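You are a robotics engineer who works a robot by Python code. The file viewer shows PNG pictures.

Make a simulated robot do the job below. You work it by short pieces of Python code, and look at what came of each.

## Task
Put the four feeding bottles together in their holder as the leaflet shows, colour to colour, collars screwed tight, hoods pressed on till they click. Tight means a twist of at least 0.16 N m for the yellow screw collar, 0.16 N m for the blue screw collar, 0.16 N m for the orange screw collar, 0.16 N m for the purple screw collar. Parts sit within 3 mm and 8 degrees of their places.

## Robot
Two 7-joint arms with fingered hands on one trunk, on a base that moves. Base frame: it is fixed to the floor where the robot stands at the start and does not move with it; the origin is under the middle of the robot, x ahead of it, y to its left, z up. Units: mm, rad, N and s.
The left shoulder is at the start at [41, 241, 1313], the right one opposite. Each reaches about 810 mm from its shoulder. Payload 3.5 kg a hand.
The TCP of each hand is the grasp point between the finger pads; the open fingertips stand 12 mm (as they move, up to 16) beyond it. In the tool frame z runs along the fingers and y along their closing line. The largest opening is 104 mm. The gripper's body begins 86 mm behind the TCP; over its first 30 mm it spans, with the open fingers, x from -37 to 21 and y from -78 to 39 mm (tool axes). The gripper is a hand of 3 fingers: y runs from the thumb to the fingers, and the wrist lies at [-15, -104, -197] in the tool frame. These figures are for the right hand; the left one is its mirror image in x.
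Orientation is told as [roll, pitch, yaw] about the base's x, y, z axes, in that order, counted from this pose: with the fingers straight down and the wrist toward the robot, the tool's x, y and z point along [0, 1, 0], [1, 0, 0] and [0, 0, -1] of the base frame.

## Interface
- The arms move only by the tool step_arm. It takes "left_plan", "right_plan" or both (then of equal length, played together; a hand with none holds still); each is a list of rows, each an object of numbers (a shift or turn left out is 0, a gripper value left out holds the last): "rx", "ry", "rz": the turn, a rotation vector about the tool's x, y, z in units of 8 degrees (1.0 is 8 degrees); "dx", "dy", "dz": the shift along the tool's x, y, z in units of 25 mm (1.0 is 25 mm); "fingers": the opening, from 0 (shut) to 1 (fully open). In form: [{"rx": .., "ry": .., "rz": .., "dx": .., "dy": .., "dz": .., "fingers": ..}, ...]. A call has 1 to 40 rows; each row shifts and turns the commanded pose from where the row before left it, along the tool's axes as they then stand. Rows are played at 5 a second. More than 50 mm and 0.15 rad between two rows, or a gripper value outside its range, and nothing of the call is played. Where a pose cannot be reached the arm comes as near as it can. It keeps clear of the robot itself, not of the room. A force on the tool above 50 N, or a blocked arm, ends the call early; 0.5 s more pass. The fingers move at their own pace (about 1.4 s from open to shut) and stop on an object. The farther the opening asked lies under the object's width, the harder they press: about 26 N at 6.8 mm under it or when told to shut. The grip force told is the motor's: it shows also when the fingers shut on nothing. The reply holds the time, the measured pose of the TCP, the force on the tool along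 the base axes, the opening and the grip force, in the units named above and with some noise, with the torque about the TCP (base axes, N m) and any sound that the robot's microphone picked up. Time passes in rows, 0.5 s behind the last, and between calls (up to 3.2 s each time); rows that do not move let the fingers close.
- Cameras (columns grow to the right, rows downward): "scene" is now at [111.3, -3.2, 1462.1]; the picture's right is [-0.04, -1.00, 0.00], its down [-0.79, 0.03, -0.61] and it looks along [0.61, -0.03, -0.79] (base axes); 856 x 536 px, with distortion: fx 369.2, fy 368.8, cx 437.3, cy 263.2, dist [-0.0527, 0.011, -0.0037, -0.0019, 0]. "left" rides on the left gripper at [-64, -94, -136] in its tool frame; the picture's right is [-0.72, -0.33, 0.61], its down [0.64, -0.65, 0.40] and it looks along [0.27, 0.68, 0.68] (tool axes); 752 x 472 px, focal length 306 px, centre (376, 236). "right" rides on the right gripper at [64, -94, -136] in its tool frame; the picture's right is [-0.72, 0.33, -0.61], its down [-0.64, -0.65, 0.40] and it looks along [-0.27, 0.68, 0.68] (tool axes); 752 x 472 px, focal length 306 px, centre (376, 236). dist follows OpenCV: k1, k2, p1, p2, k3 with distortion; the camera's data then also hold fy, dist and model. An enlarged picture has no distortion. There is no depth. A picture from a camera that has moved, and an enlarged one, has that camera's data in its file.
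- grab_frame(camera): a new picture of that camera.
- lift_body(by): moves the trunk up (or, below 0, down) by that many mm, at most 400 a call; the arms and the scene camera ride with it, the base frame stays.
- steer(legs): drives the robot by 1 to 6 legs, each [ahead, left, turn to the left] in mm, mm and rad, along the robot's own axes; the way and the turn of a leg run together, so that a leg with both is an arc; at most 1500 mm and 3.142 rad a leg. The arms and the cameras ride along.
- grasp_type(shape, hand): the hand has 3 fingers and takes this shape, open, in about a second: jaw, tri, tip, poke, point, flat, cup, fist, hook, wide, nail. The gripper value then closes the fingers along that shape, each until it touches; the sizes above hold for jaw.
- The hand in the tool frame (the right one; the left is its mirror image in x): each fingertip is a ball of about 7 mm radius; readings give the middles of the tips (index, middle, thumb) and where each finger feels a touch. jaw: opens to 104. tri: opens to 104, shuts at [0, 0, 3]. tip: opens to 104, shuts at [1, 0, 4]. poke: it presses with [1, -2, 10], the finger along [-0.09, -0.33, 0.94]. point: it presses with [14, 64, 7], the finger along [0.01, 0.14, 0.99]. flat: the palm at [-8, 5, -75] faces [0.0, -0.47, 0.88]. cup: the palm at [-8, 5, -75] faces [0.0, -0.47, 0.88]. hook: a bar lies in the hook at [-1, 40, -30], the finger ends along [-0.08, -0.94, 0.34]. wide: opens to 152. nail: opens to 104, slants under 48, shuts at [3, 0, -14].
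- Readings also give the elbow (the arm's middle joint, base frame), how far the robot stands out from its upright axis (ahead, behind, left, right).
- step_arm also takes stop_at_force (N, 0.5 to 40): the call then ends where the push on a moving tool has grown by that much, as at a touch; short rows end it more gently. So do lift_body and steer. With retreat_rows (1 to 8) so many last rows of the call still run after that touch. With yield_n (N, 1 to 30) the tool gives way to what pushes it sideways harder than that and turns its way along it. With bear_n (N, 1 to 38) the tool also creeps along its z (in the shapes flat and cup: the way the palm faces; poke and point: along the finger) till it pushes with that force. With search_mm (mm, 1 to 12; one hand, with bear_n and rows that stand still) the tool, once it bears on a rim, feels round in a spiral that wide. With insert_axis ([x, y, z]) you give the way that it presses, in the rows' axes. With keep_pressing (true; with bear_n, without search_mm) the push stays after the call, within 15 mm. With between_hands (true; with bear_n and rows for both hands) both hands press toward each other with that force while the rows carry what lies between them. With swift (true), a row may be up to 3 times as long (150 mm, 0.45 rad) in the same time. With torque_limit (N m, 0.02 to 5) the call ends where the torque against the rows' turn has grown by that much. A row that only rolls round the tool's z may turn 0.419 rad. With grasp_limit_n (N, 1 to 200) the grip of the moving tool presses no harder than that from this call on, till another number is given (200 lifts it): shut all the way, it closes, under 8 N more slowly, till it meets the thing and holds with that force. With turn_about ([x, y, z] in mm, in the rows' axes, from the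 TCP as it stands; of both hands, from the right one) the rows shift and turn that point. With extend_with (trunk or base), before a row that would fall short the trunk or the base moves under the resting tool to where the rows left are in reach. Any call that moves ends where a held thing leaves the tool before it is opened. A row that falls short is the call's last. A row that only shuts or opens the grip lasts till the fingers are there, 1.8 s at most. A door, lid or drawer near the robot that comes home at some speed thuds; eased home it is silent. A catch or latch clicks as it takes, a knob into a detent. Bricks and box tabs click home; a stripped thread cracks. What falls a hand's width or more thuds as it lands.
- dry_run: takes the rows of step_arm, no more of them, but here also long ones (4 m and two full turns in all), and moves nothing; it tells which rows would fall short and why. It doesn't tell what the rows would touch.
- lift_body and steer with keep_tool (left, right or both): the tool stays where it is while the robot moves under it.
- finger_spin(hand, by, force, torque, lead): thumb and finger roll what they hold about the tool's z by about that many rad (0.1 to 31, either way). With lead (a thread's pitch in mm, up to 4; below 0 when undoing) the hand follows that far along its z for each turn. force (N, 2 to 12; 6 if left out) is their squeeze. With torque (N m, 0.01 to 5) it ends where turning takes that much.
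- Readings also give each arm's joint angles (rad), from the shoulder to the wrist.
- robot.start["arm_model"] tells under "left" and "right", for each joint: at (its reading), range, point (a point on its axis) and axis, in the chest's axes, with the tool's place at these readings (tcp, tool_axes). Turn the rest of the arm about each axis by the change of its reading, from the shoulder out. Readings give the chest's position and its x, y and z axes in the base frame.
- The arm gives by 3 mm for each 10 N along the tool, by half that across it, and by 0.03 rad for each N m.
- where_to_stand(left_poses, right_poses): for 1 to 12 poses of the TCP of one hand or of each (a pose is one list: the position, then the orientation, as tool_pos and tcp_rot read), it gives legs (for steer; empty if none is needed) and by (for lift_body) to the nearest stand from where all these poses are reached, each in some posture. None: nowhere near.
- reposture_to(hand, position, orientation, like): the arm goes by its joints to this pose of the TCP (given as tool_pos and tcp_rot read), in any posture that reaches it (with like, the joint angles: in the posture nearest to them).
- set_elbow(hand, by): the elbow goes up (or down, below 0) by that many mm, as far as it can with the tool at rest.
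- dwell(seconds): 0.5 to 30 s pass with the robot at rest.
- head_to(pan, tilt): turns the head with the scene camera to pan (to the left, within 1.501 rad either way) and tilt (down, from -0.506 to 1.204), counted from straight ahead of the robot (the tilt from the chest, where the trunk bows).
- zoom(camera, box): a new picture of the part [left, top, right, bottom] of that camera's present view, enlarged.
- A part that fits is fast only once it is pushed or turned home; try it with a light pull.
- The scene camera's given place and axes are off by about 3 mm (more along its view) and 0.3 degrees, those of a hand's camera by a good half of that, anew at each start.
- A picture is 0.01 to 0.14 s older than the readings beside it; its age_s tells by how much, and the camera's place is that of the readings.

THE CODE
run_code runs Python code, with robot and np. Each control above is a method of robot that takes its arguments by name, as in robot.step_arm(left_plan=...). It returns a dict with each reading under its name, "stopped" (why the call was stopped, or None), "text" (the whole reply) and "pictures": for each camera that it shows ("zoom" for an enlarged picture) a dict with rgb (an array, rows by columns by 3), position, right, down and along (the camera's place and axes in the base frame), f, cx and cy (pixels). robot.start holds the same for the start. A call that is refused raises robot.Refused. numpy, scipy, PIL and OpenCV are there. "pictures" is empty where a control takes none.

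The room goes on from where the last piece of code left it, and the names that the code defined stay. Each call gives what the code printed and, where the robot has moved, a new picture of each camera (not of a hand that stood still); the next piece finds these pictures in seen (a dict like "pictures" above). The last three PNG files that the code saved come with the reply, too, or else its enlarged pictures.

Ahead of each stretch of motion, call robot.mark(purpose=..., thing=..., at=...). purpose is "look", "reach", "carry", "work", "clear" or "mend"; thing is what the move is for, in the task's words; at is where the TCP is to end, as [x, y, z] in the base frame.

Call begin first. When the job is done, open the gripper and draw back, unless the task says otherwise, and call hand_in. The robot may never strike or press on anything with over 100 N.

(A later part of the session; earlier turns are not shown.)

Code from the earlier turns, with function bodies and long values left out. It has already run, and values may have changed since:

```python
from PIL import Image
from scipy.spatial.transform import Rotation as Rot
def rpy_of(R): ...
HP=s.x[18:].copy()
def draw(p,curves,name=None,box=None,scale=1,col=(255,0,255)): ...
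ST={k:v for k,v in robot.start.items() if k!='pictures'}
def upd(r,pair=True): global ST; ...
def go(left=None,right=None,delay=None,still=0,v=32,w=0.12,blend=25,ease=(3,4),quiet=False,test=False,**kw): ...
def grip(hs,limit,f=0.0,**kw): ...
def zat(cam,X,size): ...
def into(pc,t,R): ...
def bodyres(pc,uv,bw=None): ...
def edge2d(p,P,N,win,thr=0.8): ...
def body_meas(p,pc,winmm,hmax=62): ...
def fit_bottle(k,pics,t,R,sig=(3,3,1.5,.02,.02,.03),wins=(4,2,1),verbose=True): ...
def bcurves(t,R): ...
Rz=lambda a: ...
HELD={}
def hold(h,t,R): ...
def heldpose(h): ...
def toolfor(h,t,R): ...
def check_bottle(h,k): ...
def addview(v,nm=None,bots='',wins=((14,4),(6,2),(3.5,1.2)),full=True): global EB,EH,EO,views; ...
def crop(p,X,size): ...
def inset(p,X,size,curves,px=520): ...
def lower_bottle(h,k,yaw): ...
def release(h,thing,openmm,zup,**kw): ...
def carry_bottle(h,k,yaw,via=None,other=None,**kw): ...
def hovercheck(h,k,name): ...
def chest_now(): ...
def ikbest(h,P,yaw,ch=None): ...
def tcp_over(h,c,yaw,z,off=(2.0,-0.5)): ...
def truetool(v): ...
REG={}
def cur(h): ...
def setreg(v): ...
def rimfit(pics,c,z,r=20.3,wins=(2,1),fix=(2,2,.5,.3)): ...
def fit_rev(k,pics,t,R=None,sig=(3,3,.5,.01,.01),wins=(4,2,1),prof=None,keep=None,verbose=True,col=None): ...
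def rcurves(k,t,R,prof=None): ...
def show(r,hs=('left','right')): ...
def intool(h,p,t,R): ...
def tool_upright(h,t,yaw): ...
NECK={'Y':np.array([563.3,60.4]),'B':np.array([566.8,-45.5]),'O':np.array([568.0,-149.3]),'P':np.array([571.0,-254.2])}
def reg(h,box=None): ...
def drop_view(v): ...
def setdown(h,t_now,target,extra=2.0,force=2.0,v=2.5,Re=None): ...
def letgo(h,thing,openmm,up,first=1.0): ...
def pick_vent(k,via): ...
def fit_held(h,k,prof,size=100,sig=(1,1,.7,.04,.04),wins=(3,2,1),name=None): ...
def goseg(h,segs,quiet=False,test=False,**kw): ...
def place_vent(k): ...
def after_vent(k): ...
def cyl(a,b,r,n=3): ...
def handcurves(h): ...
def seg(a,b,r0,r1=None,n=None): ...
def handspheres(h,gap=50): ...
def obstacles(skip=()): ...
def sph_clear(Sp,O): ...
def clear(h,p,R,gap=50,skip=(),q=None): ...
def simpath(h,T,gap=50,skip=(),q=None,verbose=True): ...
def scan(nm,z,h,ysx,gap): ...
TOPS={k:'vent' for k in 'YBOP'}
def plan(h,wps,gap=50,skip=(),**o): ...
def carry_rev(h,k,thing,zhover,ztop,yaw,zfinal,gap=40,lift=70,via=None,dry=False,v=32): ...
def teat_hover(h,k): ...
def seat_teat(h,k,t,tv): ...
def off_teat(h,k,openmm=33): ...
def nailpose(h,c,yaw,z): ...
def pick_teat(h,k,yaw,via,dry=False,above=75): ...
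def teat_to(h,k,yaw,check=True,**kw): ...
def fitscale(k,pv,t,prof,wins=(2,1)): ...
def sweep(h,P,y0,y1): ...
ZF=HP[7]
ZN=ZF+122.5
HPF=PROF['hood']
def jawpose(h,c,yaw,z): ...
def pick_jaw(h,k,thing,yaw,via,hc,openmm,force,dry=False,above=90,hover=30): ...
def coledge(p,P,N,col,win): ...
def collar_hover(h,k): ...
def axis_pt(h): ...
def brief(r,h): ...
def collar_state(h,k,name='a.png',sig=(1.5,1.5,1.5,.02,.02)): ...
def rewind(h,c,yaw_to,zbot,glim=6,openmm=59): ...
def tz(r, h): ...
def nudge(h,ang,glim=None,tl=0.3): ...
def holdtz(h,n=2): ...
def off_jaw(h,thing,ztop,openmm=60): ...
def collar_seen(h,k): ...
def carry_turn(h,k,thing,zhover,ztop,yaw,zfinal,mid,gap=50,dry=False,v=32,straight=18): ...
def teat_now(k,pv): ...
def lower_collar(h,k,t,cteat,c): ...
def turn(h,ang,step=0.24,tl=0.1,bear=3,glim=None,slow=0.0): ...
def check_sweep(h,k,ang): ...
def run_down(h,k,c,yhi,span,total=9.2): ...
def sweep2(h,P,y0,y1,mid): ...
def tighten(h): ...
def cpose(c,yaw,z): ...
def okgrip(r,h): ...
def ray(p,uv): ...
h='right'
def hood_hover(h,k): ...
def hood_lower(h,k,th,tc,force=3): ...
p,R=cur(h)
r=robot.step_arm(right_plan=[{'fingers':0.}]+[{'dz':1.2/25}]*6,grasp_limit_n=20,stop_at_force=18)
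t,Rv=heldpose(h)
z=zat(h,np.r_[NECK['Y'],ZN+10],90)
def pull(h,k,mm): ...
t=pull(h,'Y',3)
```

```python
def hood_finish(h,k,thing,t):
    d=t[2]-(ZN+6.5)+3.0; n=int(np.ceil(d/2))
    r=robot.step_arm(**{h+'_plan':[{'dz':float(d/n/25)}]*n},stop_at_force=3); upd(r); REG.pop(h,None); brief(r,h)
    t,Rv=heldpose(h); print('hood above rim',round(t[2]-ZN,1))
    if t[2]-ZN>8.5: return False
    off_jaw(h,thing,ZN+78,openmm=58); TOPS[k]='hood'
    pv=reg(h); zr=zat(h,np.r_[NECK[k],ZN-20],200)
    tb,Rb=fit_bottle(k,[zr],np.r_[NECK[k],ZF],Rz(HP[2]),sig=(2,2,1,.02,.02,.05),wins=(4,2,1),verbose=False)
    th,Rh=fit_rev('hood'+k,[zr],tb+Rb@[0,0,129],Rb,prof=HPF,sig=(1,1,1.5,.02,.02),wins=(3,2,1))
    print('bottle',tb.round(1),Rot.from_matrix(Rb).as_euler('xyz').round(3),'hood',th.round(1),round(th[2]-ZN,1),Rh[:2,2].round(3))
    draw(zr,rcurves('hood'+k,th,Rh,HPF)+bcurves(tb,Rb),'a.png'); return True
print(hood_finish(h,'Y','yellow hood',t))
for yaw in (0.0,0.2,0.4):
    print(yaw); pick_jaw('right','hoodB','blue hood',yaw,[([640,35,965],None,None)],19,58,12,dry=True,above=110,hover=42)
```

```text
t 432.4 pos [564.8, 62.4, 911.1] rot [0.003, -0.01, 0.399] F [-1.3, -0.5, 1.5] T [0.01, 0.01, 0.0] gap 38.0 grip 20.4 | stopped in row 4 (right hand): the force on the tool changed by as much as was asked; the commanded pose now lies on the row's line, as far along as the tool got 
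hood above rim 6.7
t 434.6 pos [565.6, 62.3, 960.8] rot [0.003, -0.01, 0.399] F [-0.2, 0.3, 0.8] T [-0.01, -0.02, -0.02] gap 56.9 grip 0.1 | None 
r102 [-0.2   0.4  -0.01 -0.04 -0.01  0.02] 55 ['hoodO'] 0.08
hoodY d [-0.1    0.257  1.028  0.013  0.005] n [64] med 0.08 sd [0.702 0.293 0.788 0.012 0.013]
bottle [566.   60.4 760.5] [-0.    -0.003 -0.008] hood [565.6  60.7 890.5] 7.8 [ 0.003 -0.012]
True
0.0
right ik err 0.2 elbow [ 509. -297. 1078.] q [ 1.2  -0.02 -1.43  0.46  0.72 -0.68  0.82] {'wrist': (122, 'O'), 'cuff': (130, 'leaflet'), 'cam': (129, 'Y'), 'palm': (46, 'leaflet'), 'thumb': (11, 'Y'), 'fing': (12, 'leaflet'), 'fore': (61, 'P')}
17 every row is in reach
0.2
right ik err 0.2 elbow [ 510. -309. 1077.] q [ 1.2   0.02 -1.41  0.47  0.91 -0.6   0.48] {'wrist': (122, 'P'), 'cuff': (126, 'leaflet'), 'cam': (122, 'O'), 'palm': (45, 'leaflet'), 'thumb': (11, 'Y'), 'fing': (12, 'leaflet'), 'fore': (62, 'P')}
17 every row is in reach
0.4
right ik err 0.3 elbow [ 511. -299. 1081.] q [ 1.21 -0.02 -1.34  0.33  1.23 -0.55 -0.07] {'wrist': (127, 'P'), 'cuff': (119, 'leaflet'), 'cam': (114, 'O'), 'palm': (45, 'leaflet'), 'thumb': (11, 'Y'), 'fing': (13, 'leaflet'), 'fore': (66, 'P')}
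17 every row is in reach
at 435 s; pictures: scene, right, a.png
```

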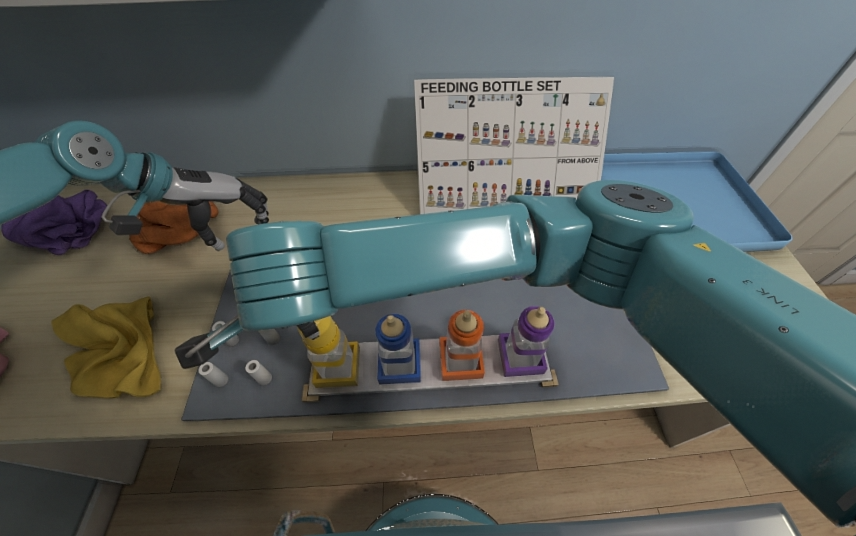

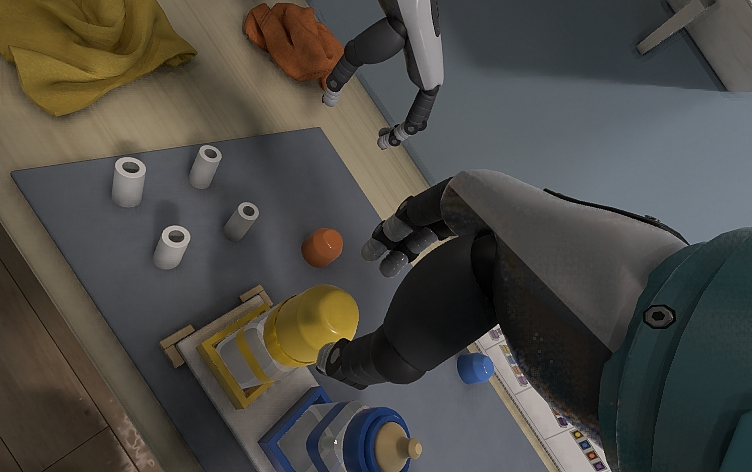

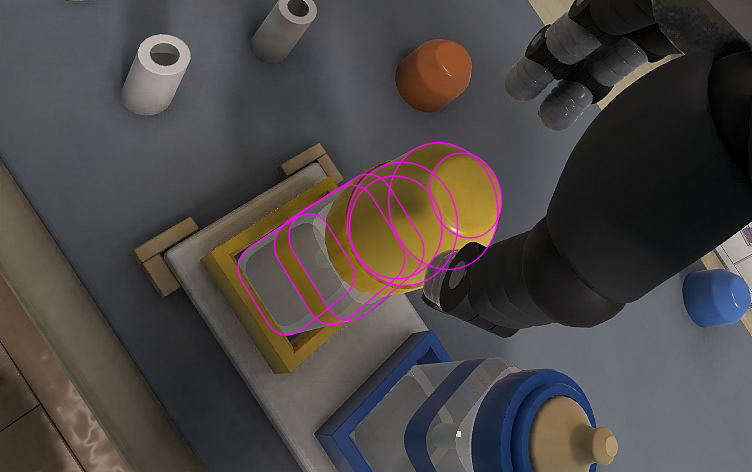

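```python
ok=pick_jaw('right','hoodB','blue hood',0.1,[([640,35,975],None,None)],19,57,12,above=110,hover=42); print(ok, ST.get('right_touch'))
if ok and abs(HELD[h][0][0]+1.8)<1.6 and 36<ST['right_finger_gap']<43:
    r=carry_turn(h,'B','blue hood',ZN+26,ZN+64,0.3,ZN+6.5,[(770,-140,900),(650,-70,972)],gap=48,straight=40)
    if r is not None and not r['stopped']: th,tc,nb=hood_hover(h,'B')
```

```text
right ik err 0.1 elbow [ 509. -305. 1077.] q [ 1.2   0.01 -1.42  0.48  0.8  -0.64  0.66] {'wrist': (122, 'P'), 'cuff': (128, 'leaflet'), 'cam': (129, 'O'), 'palm': (45, 'leaflet'), 'thumb': (13, 'Y'), 'fing': (12, 'leaflet'), 'fore': (61, 'P')}
18 every row is in reach
t 438.2 stopped: None 
  right tool_pos: [850.3, -178.2, 814.9]; tcp_rot: [0.0, -0.003, 0.104]; contact_force: [1.1, -0.1, -0.8]; wrist_torque: [0.03, 0.02, 0.02]; finger_gap: 57.1; grip_force: 0.1; fingertips: [[5.5, 35.7, 4.5], [-10.2, 35.6, 2.7], [-0.1, -35.7, 3.3]]; joint angles: [1.269, 0.14, -1.468, 0.768, 0.782, -0.782, 0.792]; elbow: [519.4, -342.9, 1094.0]
r103 [-0.72 -0.78  0.22  0.03 -0.02  0.01] 0 ['hoodB'] 0.04
hoodB d [ 0.004  0.01  -0.003  0.002 -0.001] n [79] med 0.04 sd [0.138 0.13  0.19  0.006 0.006]
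hover [ 0.5 -0.8 43.7]
before grip [-2.1  0.1 22.4]
t 442.4 stopped: None 
  right tool_pos: [849.2, -179.0, 771.0]; tcp_rot: [0.0, -0.005, 0.095]; contact_force: [0.1, -0.2, -0.3]; mean force: [0.24, 0.19, 0.1]; wrist_torque: [0.01, 0.0, 0.02]; finger_gap: 40.2; grip_force: 12.1; fingertips: [[5.2, 25.0, 4.7], [-10.7, 25.7, 3.8], [0.3, -29.3, 2.8]]; touch: [[4.5, 21.9, 4.2], [-10.6, 20.7, 3.0], [-1.3, -23.9, 3.6]]; joint angles: [1.204, 0.017, -1.452, 0.506, 0.796, -0.642, 0.705]; elbow: [510.3, -308.9, 1075.7]
hoodB d [-0.521 -1.376  0.068 -0.02   0.01 ] n [37] med 0.06 sd [0.412 0.262 0.587 0.018 0.02 ]
in tool [-3.39 -0.51 22.29] tilt [0.01  0.021]
True [[4.5, 21.9, 4.2], [-10.6, 20.7, 3.0], [-1.3, -23.9, 3.6]]
right ik err 0.3 elbow [ 520. -367. 1104.] q [ 1.31  0.21 -1.56  2.09  0.55 -1.63  1.49] {'wrist': (124, 'P'), 'cuff': (131, 'leaflet'), 'cam': (127, 'O'), 'palm': (48, 'leaflet'), 'thumb': (75, 'O'), 'fing': (20, 'leaflet'), 'fore': (66, 'P')}
18 every row is in reach
part clears 28 B
t 446.3 stopped: None 
  right tool_pos: [566.1, -42.1, 932.3]; tcp_rot: [0.016, -0.011, 0.303]; contact_force: [0.1, -0.2, -0.1]; wrist_torque: [0.01, -0.01, -0.02]; finger_gap: 39.2; grip_force: 11.8; fingertips: [[5.2, 25.0, 4.7], [-10.7, 25.7, 3.8], [0.3, -29.3, 2.8]]; touch: [[5.9, 20.4, 3.6], [-9.9, 20.6, 2.8], [-2.1, -23.8, 2.7]]; joint angles: [1.347, 0.213, -1.59, 2.086, 0.578, -1.616, 1.52]; elbow: [524.3, -364.4, 1113.4]
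hoodB d [ 0.237  0.132 -0.277 -0.007  0.002] n [21] med 0.12 sd [0.51  0.628 0.755 0.022 0.023]
in tool [-3.34 -0.25 22.57] tilt [0.007 0.014]
r104 [ 0.18 -0.36 -0.49  0.01  0.01  0.02] 101 ['hoodO'] 0.11
colB d [ 0.261 -0.045 -0.    -0.    -0.   ] n [43] med 0.1 sd [0.181 0.165 0.289 0.005 0.005]
hoodB d [-0.156 -0.292 -0.115  0.    -0.001] n [25] med 0.12 sd [0.393 0.316 0.447 0.01  0.009]
neck [566.9 -44.9 882.7] collar [567.1 -44.9 869.7] hood(kin) [567.5 -45.7 909. ] hood(seen) [567.3 -46.  908.9] above rim 26.1 tilt [0.007 0.014]
at 446 s; pictures: scene, right, a.png, b.png
```

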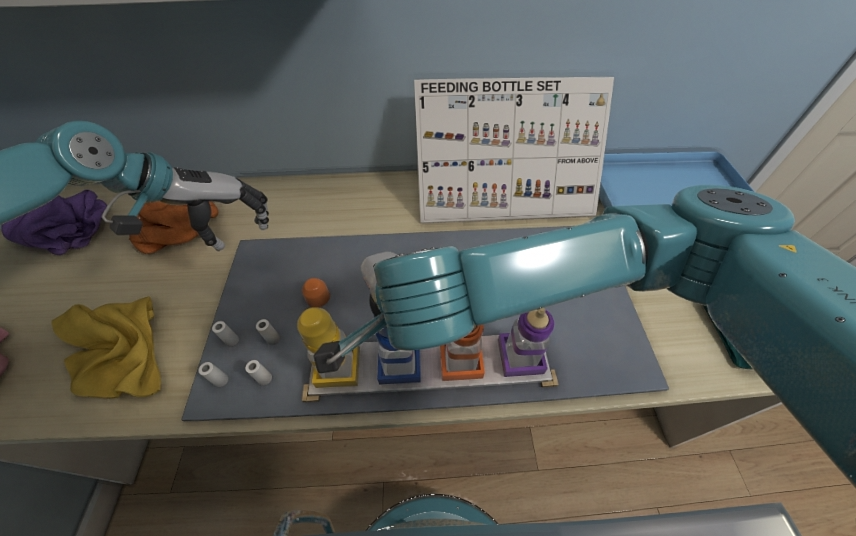

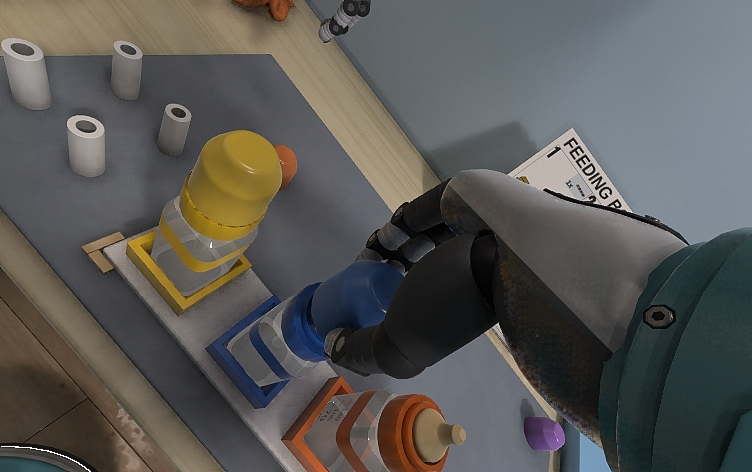

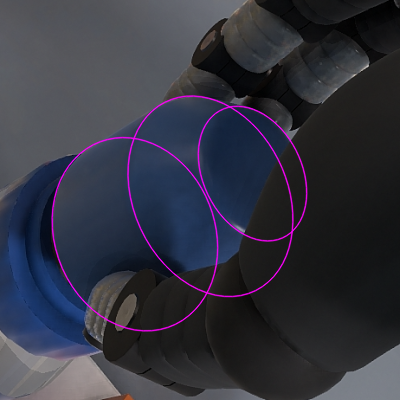

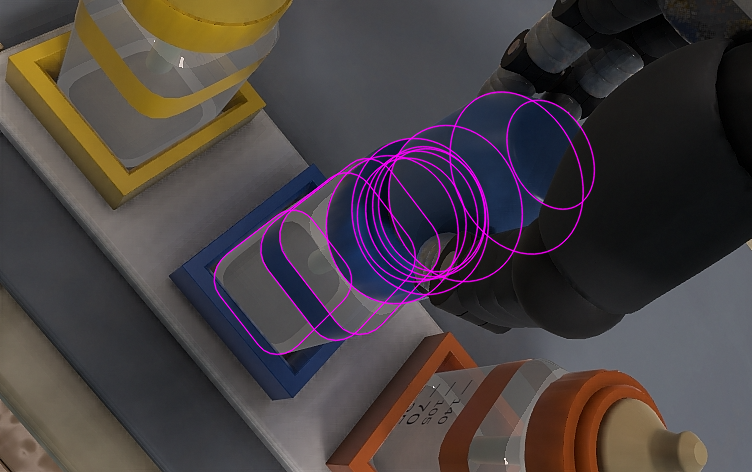

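```python
def hood_press(h,k,thing,glim=18,n=6):
    p,R=cur(h); robot.mark(purpose='work',thing=thing,at=(p-[0,0,2]).round().tolist())
    r=robot.step_arm(**{h+'_plan':[{'fingers':0.}]+[{'dz':1.2/25}]*n},grasp_limit_n=glim,stop_at_force=20); upd(r); REG.pop(h,None); brief(r,h); print(r[h+'_fingertips'],r.get(h+'_touch'))
    fit_held(h,'hood'+k,HPF,size=90,sig=(1,1,1,.02,.02),wins=(3,2,1))
    t,Rv=heldpose(h); print('hood',t.round(1),'above rim',round(t[2]-ZN,1),'tilt',Rv[:2,2].round(3))
    z=zat(h,np.r_[NECK[k],ZN+10],90); Image.fromarray(z['rgb']).save('b.png'); return 'snap' in r['text'] or 'click' in r['text']
r=hood_lower(h,'B',th,tc)
t,Rv=heldpose(h)
z=zat(h,np.r_[NECK['B'],ZN+10],90); Image.fromarray(z['rgb']).save('a.png')
if t[2]-ZN<9.8: print('snap',hood_press(h,'B','blue hood'))
```

```text
t 448.5 stopped: stopped in row 7 (right hand): the force on the tool changed by as much as was asked; the commanded pose now lies on the row's line, as far along as the tool got 
  right tool_pos: [566.1, -40.6, 912.4]; tcp_rot: [0.028, -0.024, 0.303]; contact_force: [0.7, -0.5, 0.3]; wrist_torque: [0.03, 0.03, 0.03]; finger_gap: 39.4; grip_force: 11.8; fingertips: [[5.2, 25.0, 4.7], [-10.7, 25.7, 3.8], [0.3, -29.3, 2.8]]; touch: [[4.9, 20.6, 4.5], [-9.8, 21.2, 2.7], [-1.6, -24.2, 2.2]]; joint angles: [1.326, 0.22, -1.637, 2.073, 0.52, -1.571, 1.546]; elbow: [523.6, -367.8, 1104.7]
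t 448.5 pos [566.1, -40.6, 912.4] rot [0.028, -0.024, 0.303] F [0.7, -0.5, 0.3] T [0.03, 0.03, 0.03] gap 39.4 grip 11.8 | stopped in row 7 (right hand): the force on the tool changed by as much as was asked; the commanded pose now lies on the row's line, as far along as the tool got 
hood [567.1 -44.  890.1] above rim 7.4 tilt [-0.002 -0.003]
t 450.2 pos [566.8, -40.1, 910.0] rot [0.031, -0.03, 0.304] F [-1.2, -1.7, 10.1] T [-0.05, 0.06, -0.03] gap 38.8 grip 18.6 | None ['heard: snap']
[[5.2, 25.0, 4.7], [-10.7, 25.7, 3.8], [1.4, -27.9, 2.8]] [[5.0, 21.2, 3.8], [-9.5, 21.0, 2.7], [-0.3, -24.7, 2.9]]
hoodB d [0.446 0.252 0.535 0.    0.011] n [22] med 0.12 sd [0.756 0.235 0.716 0.013 0.018]
in tool [-3.22  0.27 22.06] tilt [ 0.005 -0.008]
hood [568.2 -42.1 888.3] above rim 5.5 tilt [ 0.005 -0.008]
snap True
at 450 s; pictures: scene, right, a.png, b.png
```

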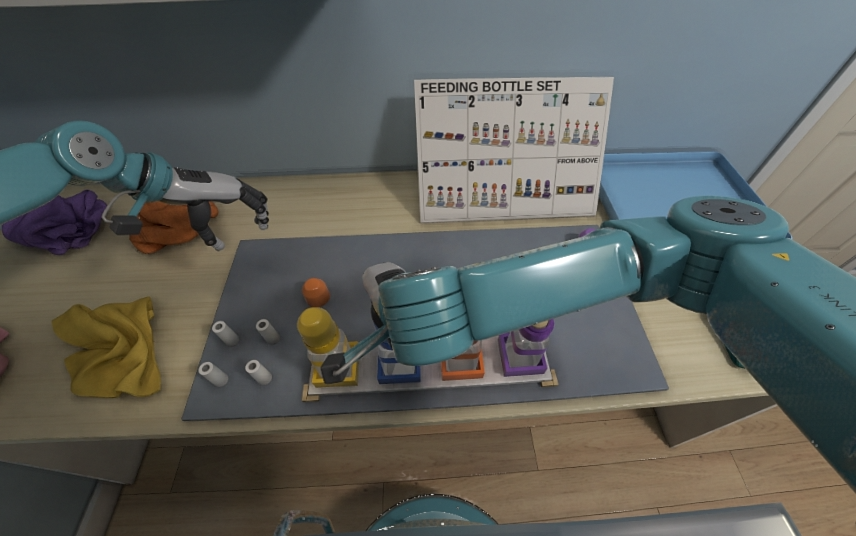

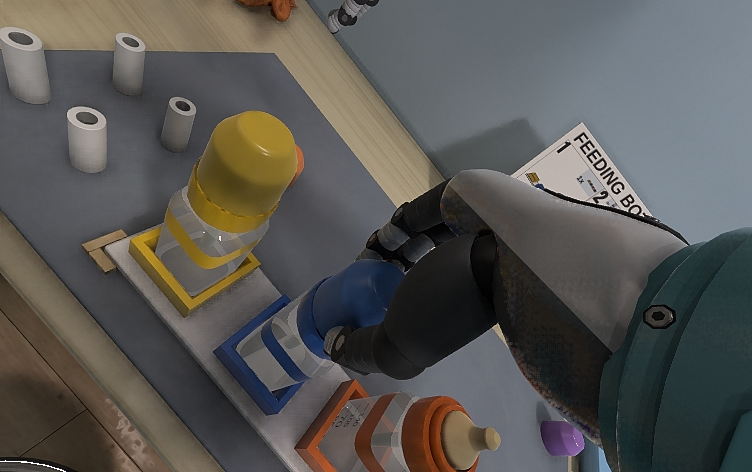

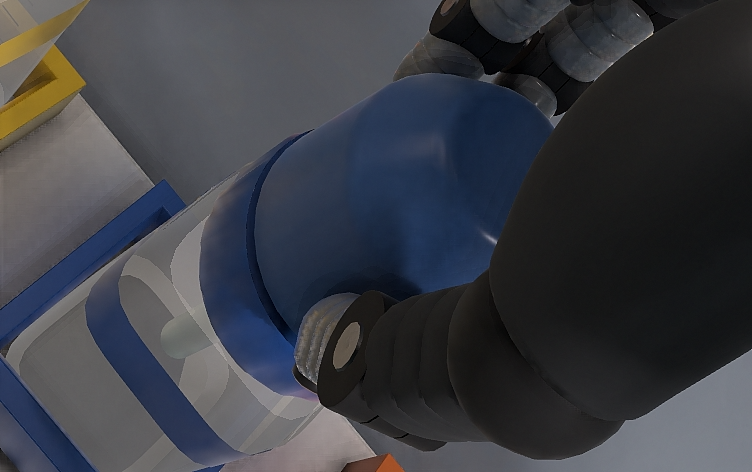

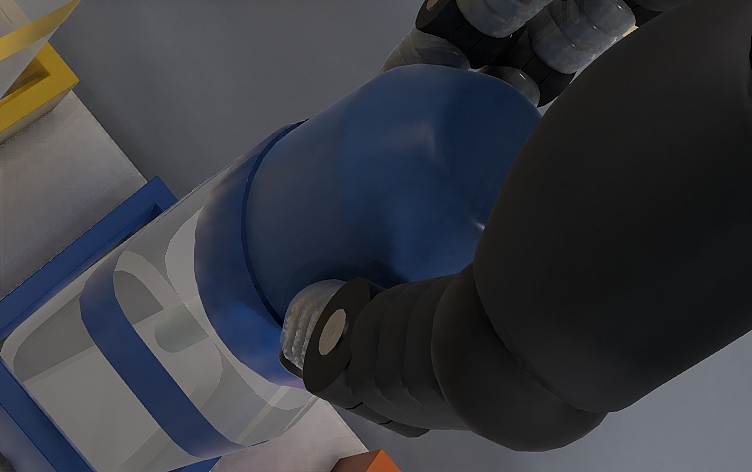

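```python
t=pull(h,'B',9.5); print(t.round(1))
```

```text
t 451.2 pos [568.1, -42.0, 915.0] rot [0.029, -0.025, 0.304] F [-0.2, 0.4, -1.0] T [0.02, 0.02, 0.01] gap 38.2 grip 18.0 | None 
r105 [ 0.09 -0.49  0.35  0.02  0.   -0.05] 87 ['hoodO'] 0.09
colB d [-2.580e-01 -8.100e-01 -1.994e+00  3.000e-03 -1.000e-03] n [31] med 0.14 sd [0.452 0.244 0.971 0.01  0.01 ]
hood above rim 9.8 collar [567.4 -45.1 -11.7]
[567.7 -44.3 892.5]
at 451 s; pictures: scene, right, a.png
```

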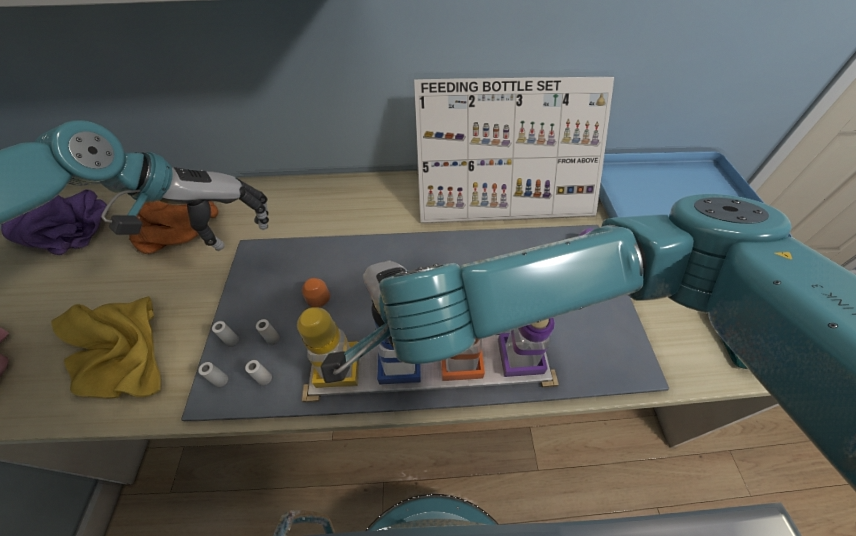

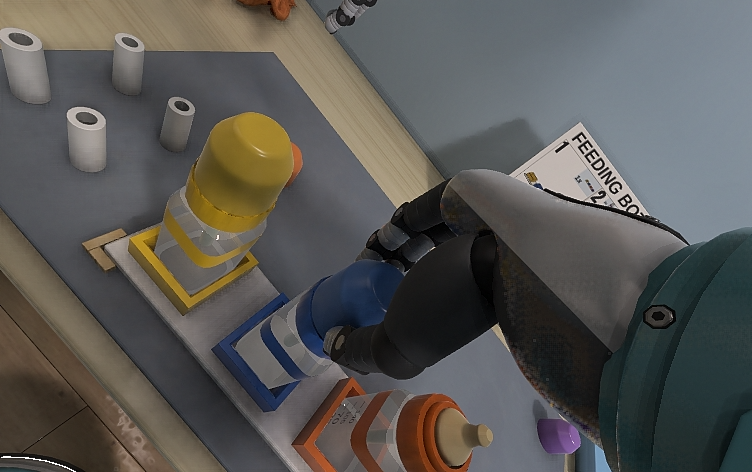

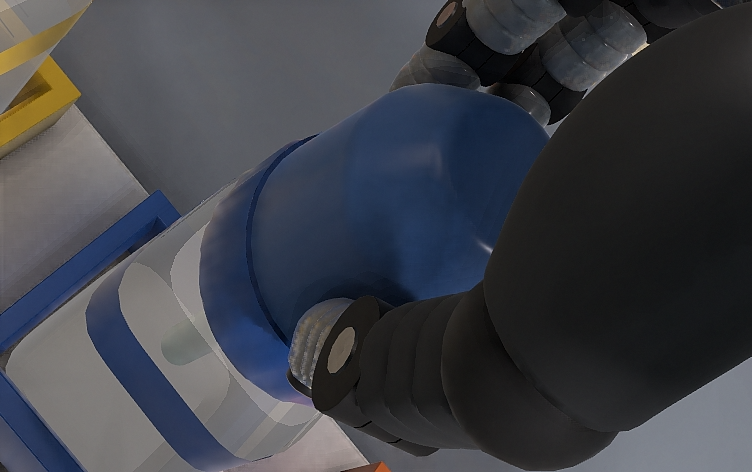

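```python
print(hood_finish(h,'B','blue hood',t))
for yaw in (-0.3,0.0,0.2):
    print(yaw); pick_jaw('right','hoodP','purple hood',yaw,[([640,-75,975],None,None)],19,57,12,dry=True,above=110,hover=42)
```

```text
t 452.6 pos [565.9, -42.3, 912.1] rot [0.029, -0.025, 0.304] F [-0.9, -0.1, 1.0] T [-0.01, 0.04, 0.01] gap 37.2 grip 18.1 | stopped in row 4 (right hand): the force on the tool changed by as much as was asked; the commanded pose now lies on the row's line, as far along as the tool got 
hood above rim 7.6
t 454.7 pos [566.1, -42.3, 962.0] rot [0.029, -0.024, 0.303] F [-0.3, 0.4, -0.3] T [0.0, 0.02, -0.02] gap 57.6 grip 0.1 | None 
r106 [ 0.04  0.24 -0.46 -0.06  0.   -0.02] 94 ['hoodO'] 0.11
hoodB d [-0.859 -0.275  0.96  -0.008  0.02 ] n [45] med 0.14 sd [0.516 0.403 0.802 0.013 0.014]
bottle [568.8 -43.7 760.8] [ 0.002 -0.006  0.013] hood [567.2 -44.3 890.7] 8.0 [0.014 0.005]
True
-0.3
right ik err 0.2 elbow [ 472. -480. 1086.] q [ 1.17  0.61 -1.46  0.89  0.78 -0.68  0.96] {'wrist': (158, 'P'), 'cuff': (134, 'P'), 'cam': (137, 'P'), 'palm': (73, 'leaflet'), 'thumb': (13, 'B'), 'fing': (23, 'B'), 'fore': (160, 'P')}
21 every row is in reach
0.0
right ik err 0.2 elbow [ 469. -486. 1089.] q [ 1.17  0.64 -1.47  0.82  1.15 -0.52  0.38] {'wrist': (160, 'P'), 'cuff': (135, 'P'), 'cam': (130, 'P'), 'palm': (71, 'leaflet'), 'thumb': (13, 'B'), 'fing': (23, 'B'), 'fore': (162, 'P')}
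21 every row is in reach
0.2
right ik err 0.1 elbow [ 471. -480. 1086.] q [ 1.16  0.61 -1.4   0.71  1.51 -0.51 -0.19] {'wrist': (163, 'P'), 'cuff': (136, 'P'), 'cam': (128, 'P'), 'palm': (70, 'leaflet'), 'thumb': (13, 'B'), 'fing': (23, 'B'), 'fore': (165, 'P')}
21 every row is in reach
at 455 s; pictures: scene, right, a.png
```

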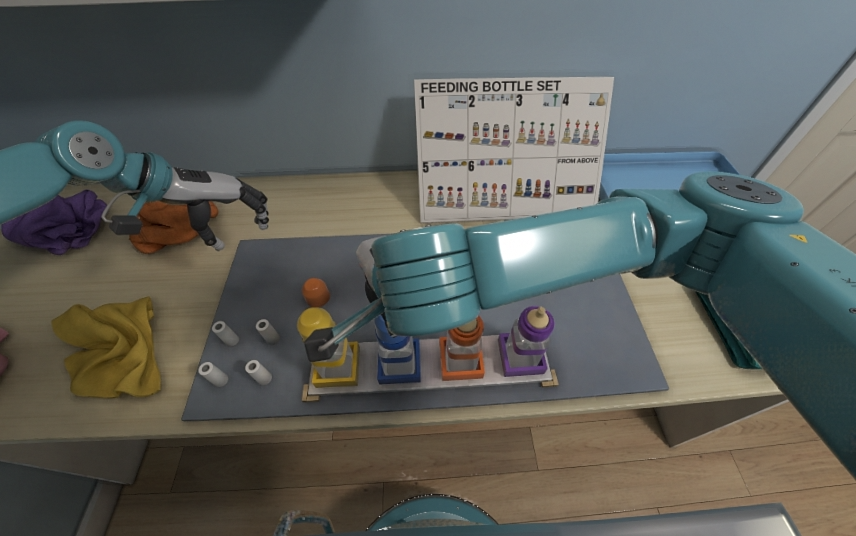

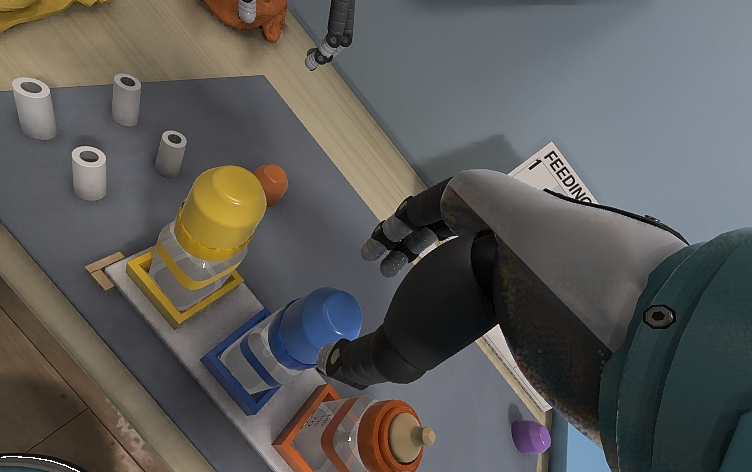

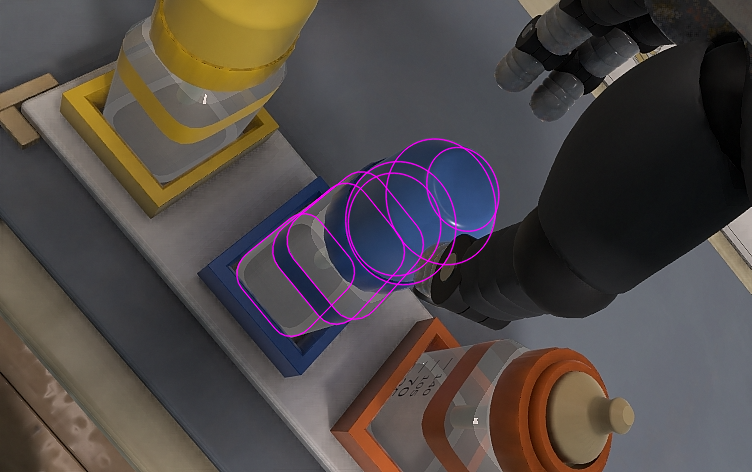

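```python
ok=pick_jaw('right','hoodP','purple hood',0.0,[([640,-85,975],None,None)],19,57,12,above=110,hover=42); print(ok, ST.get('right_touch'))
if ok and abs(HELD[h][0][0]+1.8)<1.8 and 36<ST['right_finger_gap']<43:
    r=carry_turn(h,'P','purple hood',ZN+26,ZN+64,0.4,ZN+6.5,[(745,-385,905),(645,-310,972)],gap=48,straight=40)
    if r is not None and not r['stopped']: th,tc,nb=hood_hover(h,'P')
```

```text
right ik err 0.2 elbow [ 469. -486. 1089.] q [ 1.17  0.64 -1.47  0.82  1.15 -0.52  0.38] {'wrist': (161, 'P'), 'cuff': (135, 'P'), 'cam': (130, 'P'), 'palm': (71, 'leaflet'), 'thumb': (13, 'B'), 'fing': (22, 'B'), 'fore': (163, 'P')}
21 every row is in reach
t 458.7 stopped: None 
  right tool_pos: [824.9, -447.3, 812.2]; tcp_rot: [0.001, -0.002, 0.003]; contact_force: [-0.8, 0.3, 0.0]; wrist_torque: [-0.04, 0.06, -0.02]; finger_gap: 57.6; grip_force: 0.1; fingertips: [[5.8, 36.0, 4.1], [-10.6, 36.1, 3.4], [-0.3, -36.3, 3.5]]; joint angles: [1.232, 0.723, -1.461, 0.993, 1.094, -0.614, 0.466]; elbow: [461.3, -509.2, 1108.9]
r107 [ 0.99 -0.8   0.53  0.03  0.04 -0.01] 0 ['hoodP'] 0.08
hoodP d [-0.014  0.005  0.013  0.    -0.001] n [86] med 0.05 sd [0.139 0.136 0.188 0.006 0.006]
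hover [-0.3 -0.5 42.3]
before grip [-2.5 -0.4 22.4]
t 462.2 stopped: None 
  right tool_pos: [824.9, -448.3, 769.4]; tcp_rot: [0.001, 0.008, -0.005]; contact_force: [-0.3, 0.0, 0.0]; mean force: [0.02, -0.11, -0.02]; wrist_torque: [0.01, 0.02, -0.01]; finger_gap: 40.2; grip_force: 12.2; fingertips: [[5.2, 25.8, 3.8], [-10.8, 26.8, 3.8], [0.7, -27.7, 3.4]]; touch: [[3.9, 21.4, 3.3], [-11.2, 22.3, 4.2], [0.2, -23.6, 2.4]]; joint angles: [1.164, 0.62, -1.443, 0.801, 1.148, -0.529, 0.367]; elbow: [469.0, -481.0, 1087.5]
hoodP d [0.959 0.227 0.34  0.008 0.014] n [48] med 0.06 sd [0.346 0.229 0.581 0.015 0.016]
in tool [-2.24  0.56 22.08] tilt [ 0.014 -0.007]
True [[3.9, 21.4, 3.3], [-11.2, 22.3, 4.2], [0.2, -23.6, 2.4]]
right ik err 0.1 elbow [ 404. -576. 1145.] q [ 1.27  1.04 -1.5   2.44  0.64 -1.22  1.11] {'wrist': (191, 'leaflet'), 'cuff': (155, 'leaflet'), 'cam': (180, 'leaflet'), 'palm': (71, 'leaflet'), 'thumb': (90, 'O'), 'fing': (44, 'leaflet'), 'fore': (193, 'leaflet')}
18 every row is in reach
part clears 29 P
t 466.2 stopped: None 
  right tool_pos: [567.7, -251.2, 930.0]; tcp_rot: [-0.015, -0.006, 0.404]; contact_force: [0.7, -0.7, 0.9]; wrist_torque: [0.02, 0.02, 0.0]; finger_gap: 39.9; grip_force: 12.6; fingertips: [[7.1, 25.9, 4.7], [-10.9, 26.8, 3.1], [0.7, -27.7, 3.4]]; touch: [[5.0, 22.0, 4.0], [-11.6, 22.4, 3.8], [-0.9, -23.3, 2.4]]; joint angles: [1.276, 1.035, -1.51, 2.45, 0.623, -1.229, 1.117]; elbow: [404.7, -573.2, 1142.8]
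hoodP d [-0.369  0.133  0.141  0.003  0.001] n [17] med 0.08 sd [0.755 0.429 0.764 0.018 0.025]
in tool [-1.97  0.27 21.93] tilt [-0.003  0.003]
r108 [-0.33 -1.53  0.8   0.   -0.   -0.01] 112 ['hoodO'] 0.1
colP d [ 0.264 -0.11   0.052 -0.001  0.   ] n [49] med 0.09 sd [0.178 0.164 0.293 0.005 0.005]
hoodP d [-0.442 -1.56  -0.113  0.004 -0.002] n [20] med 0.18 sd [0.555 0.351 0.444 0.01  0.01 ]
neck [ 570.6 -256.4  882.8] collar [ 570.9 -256.5  869.8] hood(kin) [ 569.7 -254.3  907.8] hood(seen) [ 569.2 -255.9  907.7] above rim 25.0 tilt [-0.003  0.003]
at 466 s; pictures: scene, right, a.png, b.png
```

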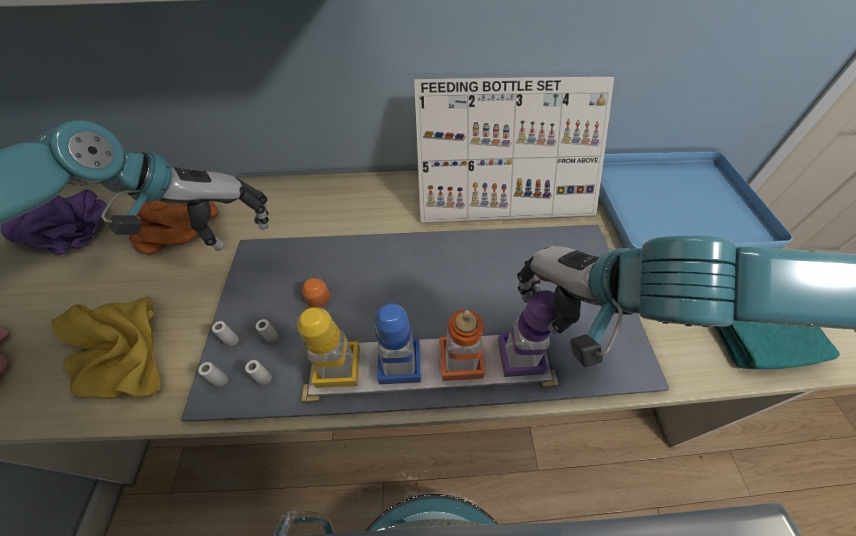

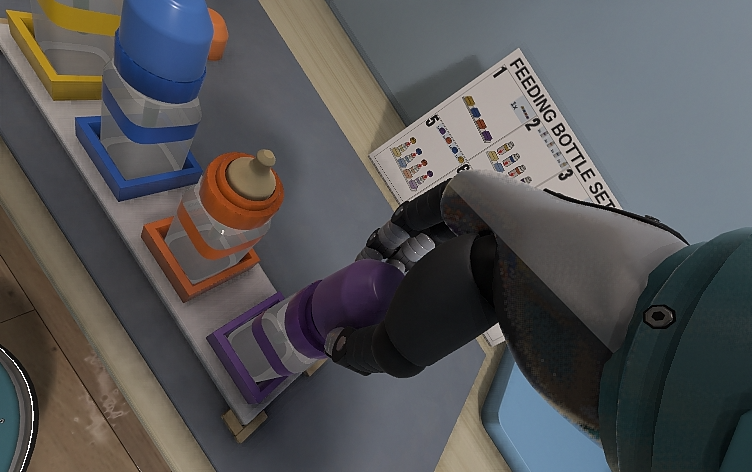

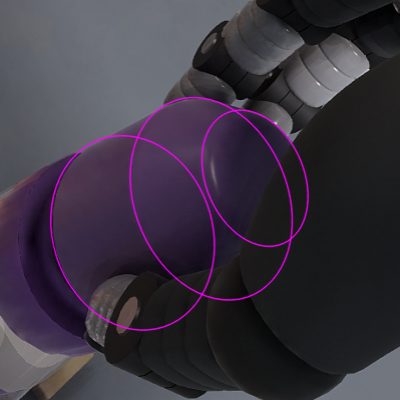

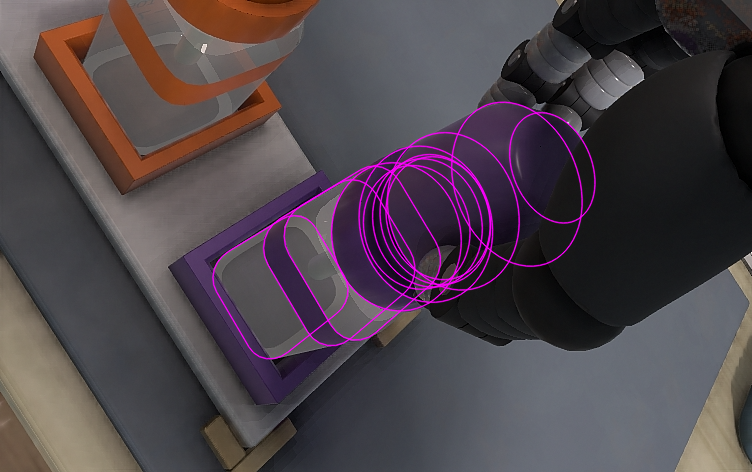

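```python
def hood_lower(h,k,th,tc,force=3):
    y=rpy_of(cur(h)[1])[2]; t,Rv=heldpose(h); tgt=np.r_[tc[:2]+(t-th)[:2]*0.9,ZN+6.5]
    pe,Re=tool_upright(h,tgt,y); p,R=cur(h)
    r=go(**{h:[(np.r_[pe[:2],p[2]-7],Re,None),(pe-[0,0,1.5],None,None)]},v=3,blend=1,ease=(0,0),stop_at_force=force,quiet=True); REG.pop(h,None); brief(r,h)
    t,Rv=heldpose(h); print('hood',t.round(1),'above rim',round(t[2]-ZN,1),'tilt',Rv[:2,2].round(3)); return r
r=hood_lower(h,'P',th,tc)
t,Rv=heldpose(h)
z=zat(h,np.r_[NECK['P'],ZN+10],90); Image.fromarray(z['rgb']).save('a.png')
if t[2]-ZN<9.8: print('snap',hood_press(h,'P','purple hood'))
```

```text
t 468.3 stopped: stopped in row 7 (right hand): the force on the tool changed by as much as was asked; the commanded pose now lies on the row's line, as far along as the tool got 
  right tool_pos: [570.3, -252.8, 912.3]; tcp_rot: [-0.012, -0.006, 0.406]; contact_force: [-0.9, 0.7, -0.2]; wrist_torque: [0.01, 0.06, -0.01]; finger_gap: 39.9; grip_force: 12.4; fingertips: [[7.1, 25.9, 4.7], [-10.9, 26.8, 3.1], [0.7, -27.7, 3.4]]; touch: [[4.9, 22.2, 3.5], [-11.3, 21.9, 3.1], [0.1, -23.3, 2.8]]; joint angles: [1.23, 1.03, -1.527, 2.419, 0.567, -1.196, 1.115]; elbow: [402.3, -572.8, 1133.7]
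t 468.3 pos [570.3, -252.8, 912.3] rot [-0.012, -0.006, 0.406] F [-0.9, 0.7, -0.2] T [0.01, 0.06, -0.01] gap 39.9 grip 12.4 | stopped in row 7 (right hand): the force on the tool changed by as much as was asked; the commanded pose now lies on the row's line, as far along as the tool got 
hood [ 571.2 -255.1  890.5] above rim 7.8 tilt [-0.002  0.003]
t 470.1 pos [569.8, -252.1, 909.0] rot [-0.013, -0.011, 0.406] F [-0.6, 0.1, 11.4] T [-0.04, 0.02, 0.01] gap 39.9 grip 17.6 | None ['heard: snap']
[[5.5, 25.1, 4.1], [-10.9, 26.8, 3.1], [-0.6, -27.3, 1.4]] [[4.2, 22.0, 3.8], [-9.7, 22.8, 2.2], [-0.2, -22.7, 2.9]]
hoodP d [ 0.522 -0.152  0.762  0.008  0.007] n [19] med 0.19 sd [0.767 0.216 0.773 0.016 0.018]
in tool [-2.33  0.7  21.18] tilt [-0.001 -0.008]
hood [ 572.1 -254.4  888. ] above rim 5.2 tilt [-0.001 -0.008]
snap True
at 470 s; pictures: scene, right, a.png, b.png
```

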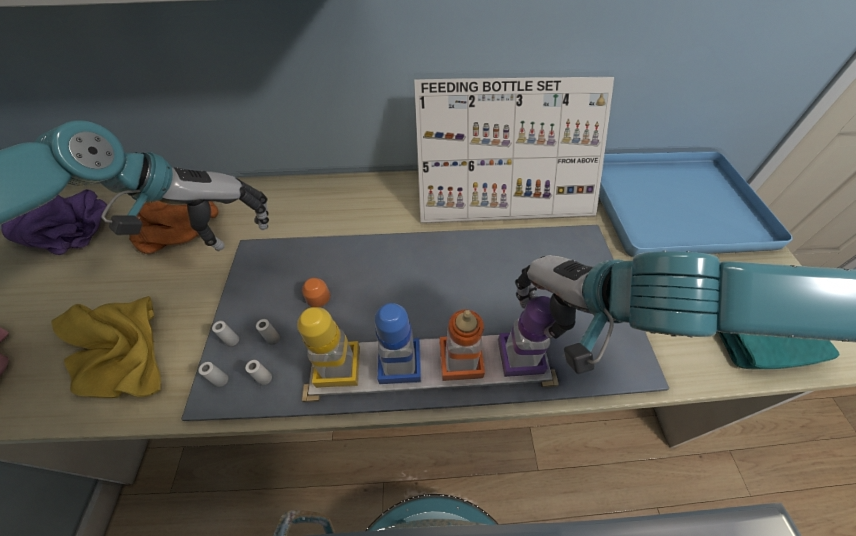

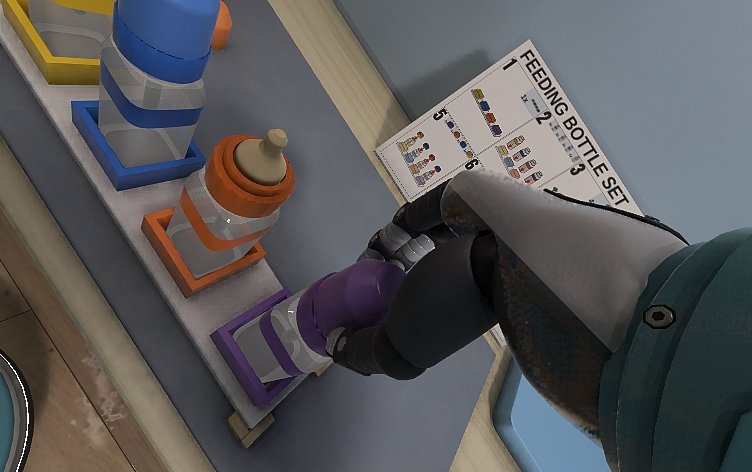

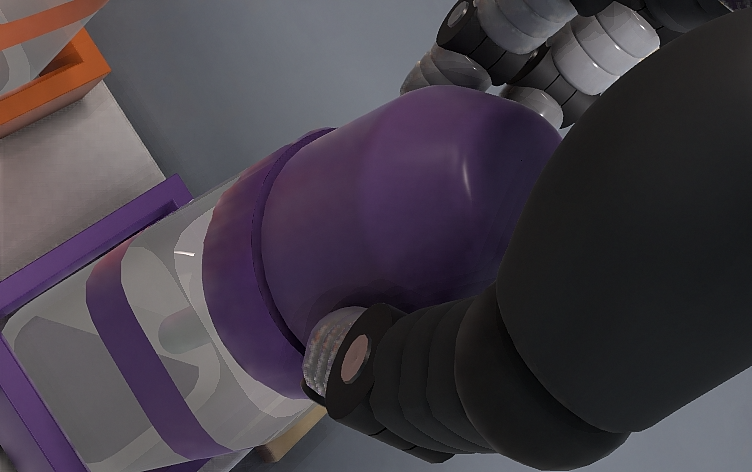

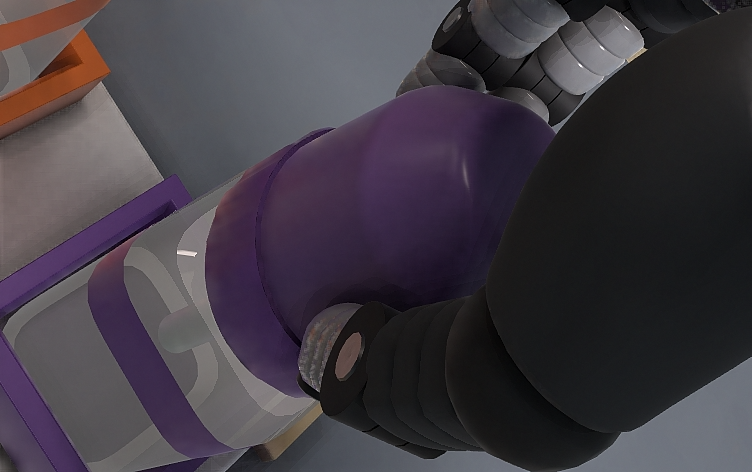

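```python
t=pull(h,'P',9.5); print(t.round(1))
```

```text
t 471.1 pos [570.7, -252.5, 914.6] rot [-0.01, -0.008, 0.404] F [-0.3, -0.1, -1.2] T [0.04, 0.0, 0.03] gap 39.4 grip 17.9 | None 
r109 [ 0.51 -0.15  0.72  0.07  0.06 -0.  ] 102 ['hoodO'] 0.08
colP d [-3.250e-01 -7.360e-01 -2.111e+00  3.000e-03 -1.000e-03] n [37] med 0.13 sd [0.448 0.209 0.893 0.01  0.01 ]
hood above rim 10.5 collar [ 571.9 -256.6  -11.1]
[ 572.2 -255.9  893.2]
at 471 s; pictures: scene, right, a.png
```

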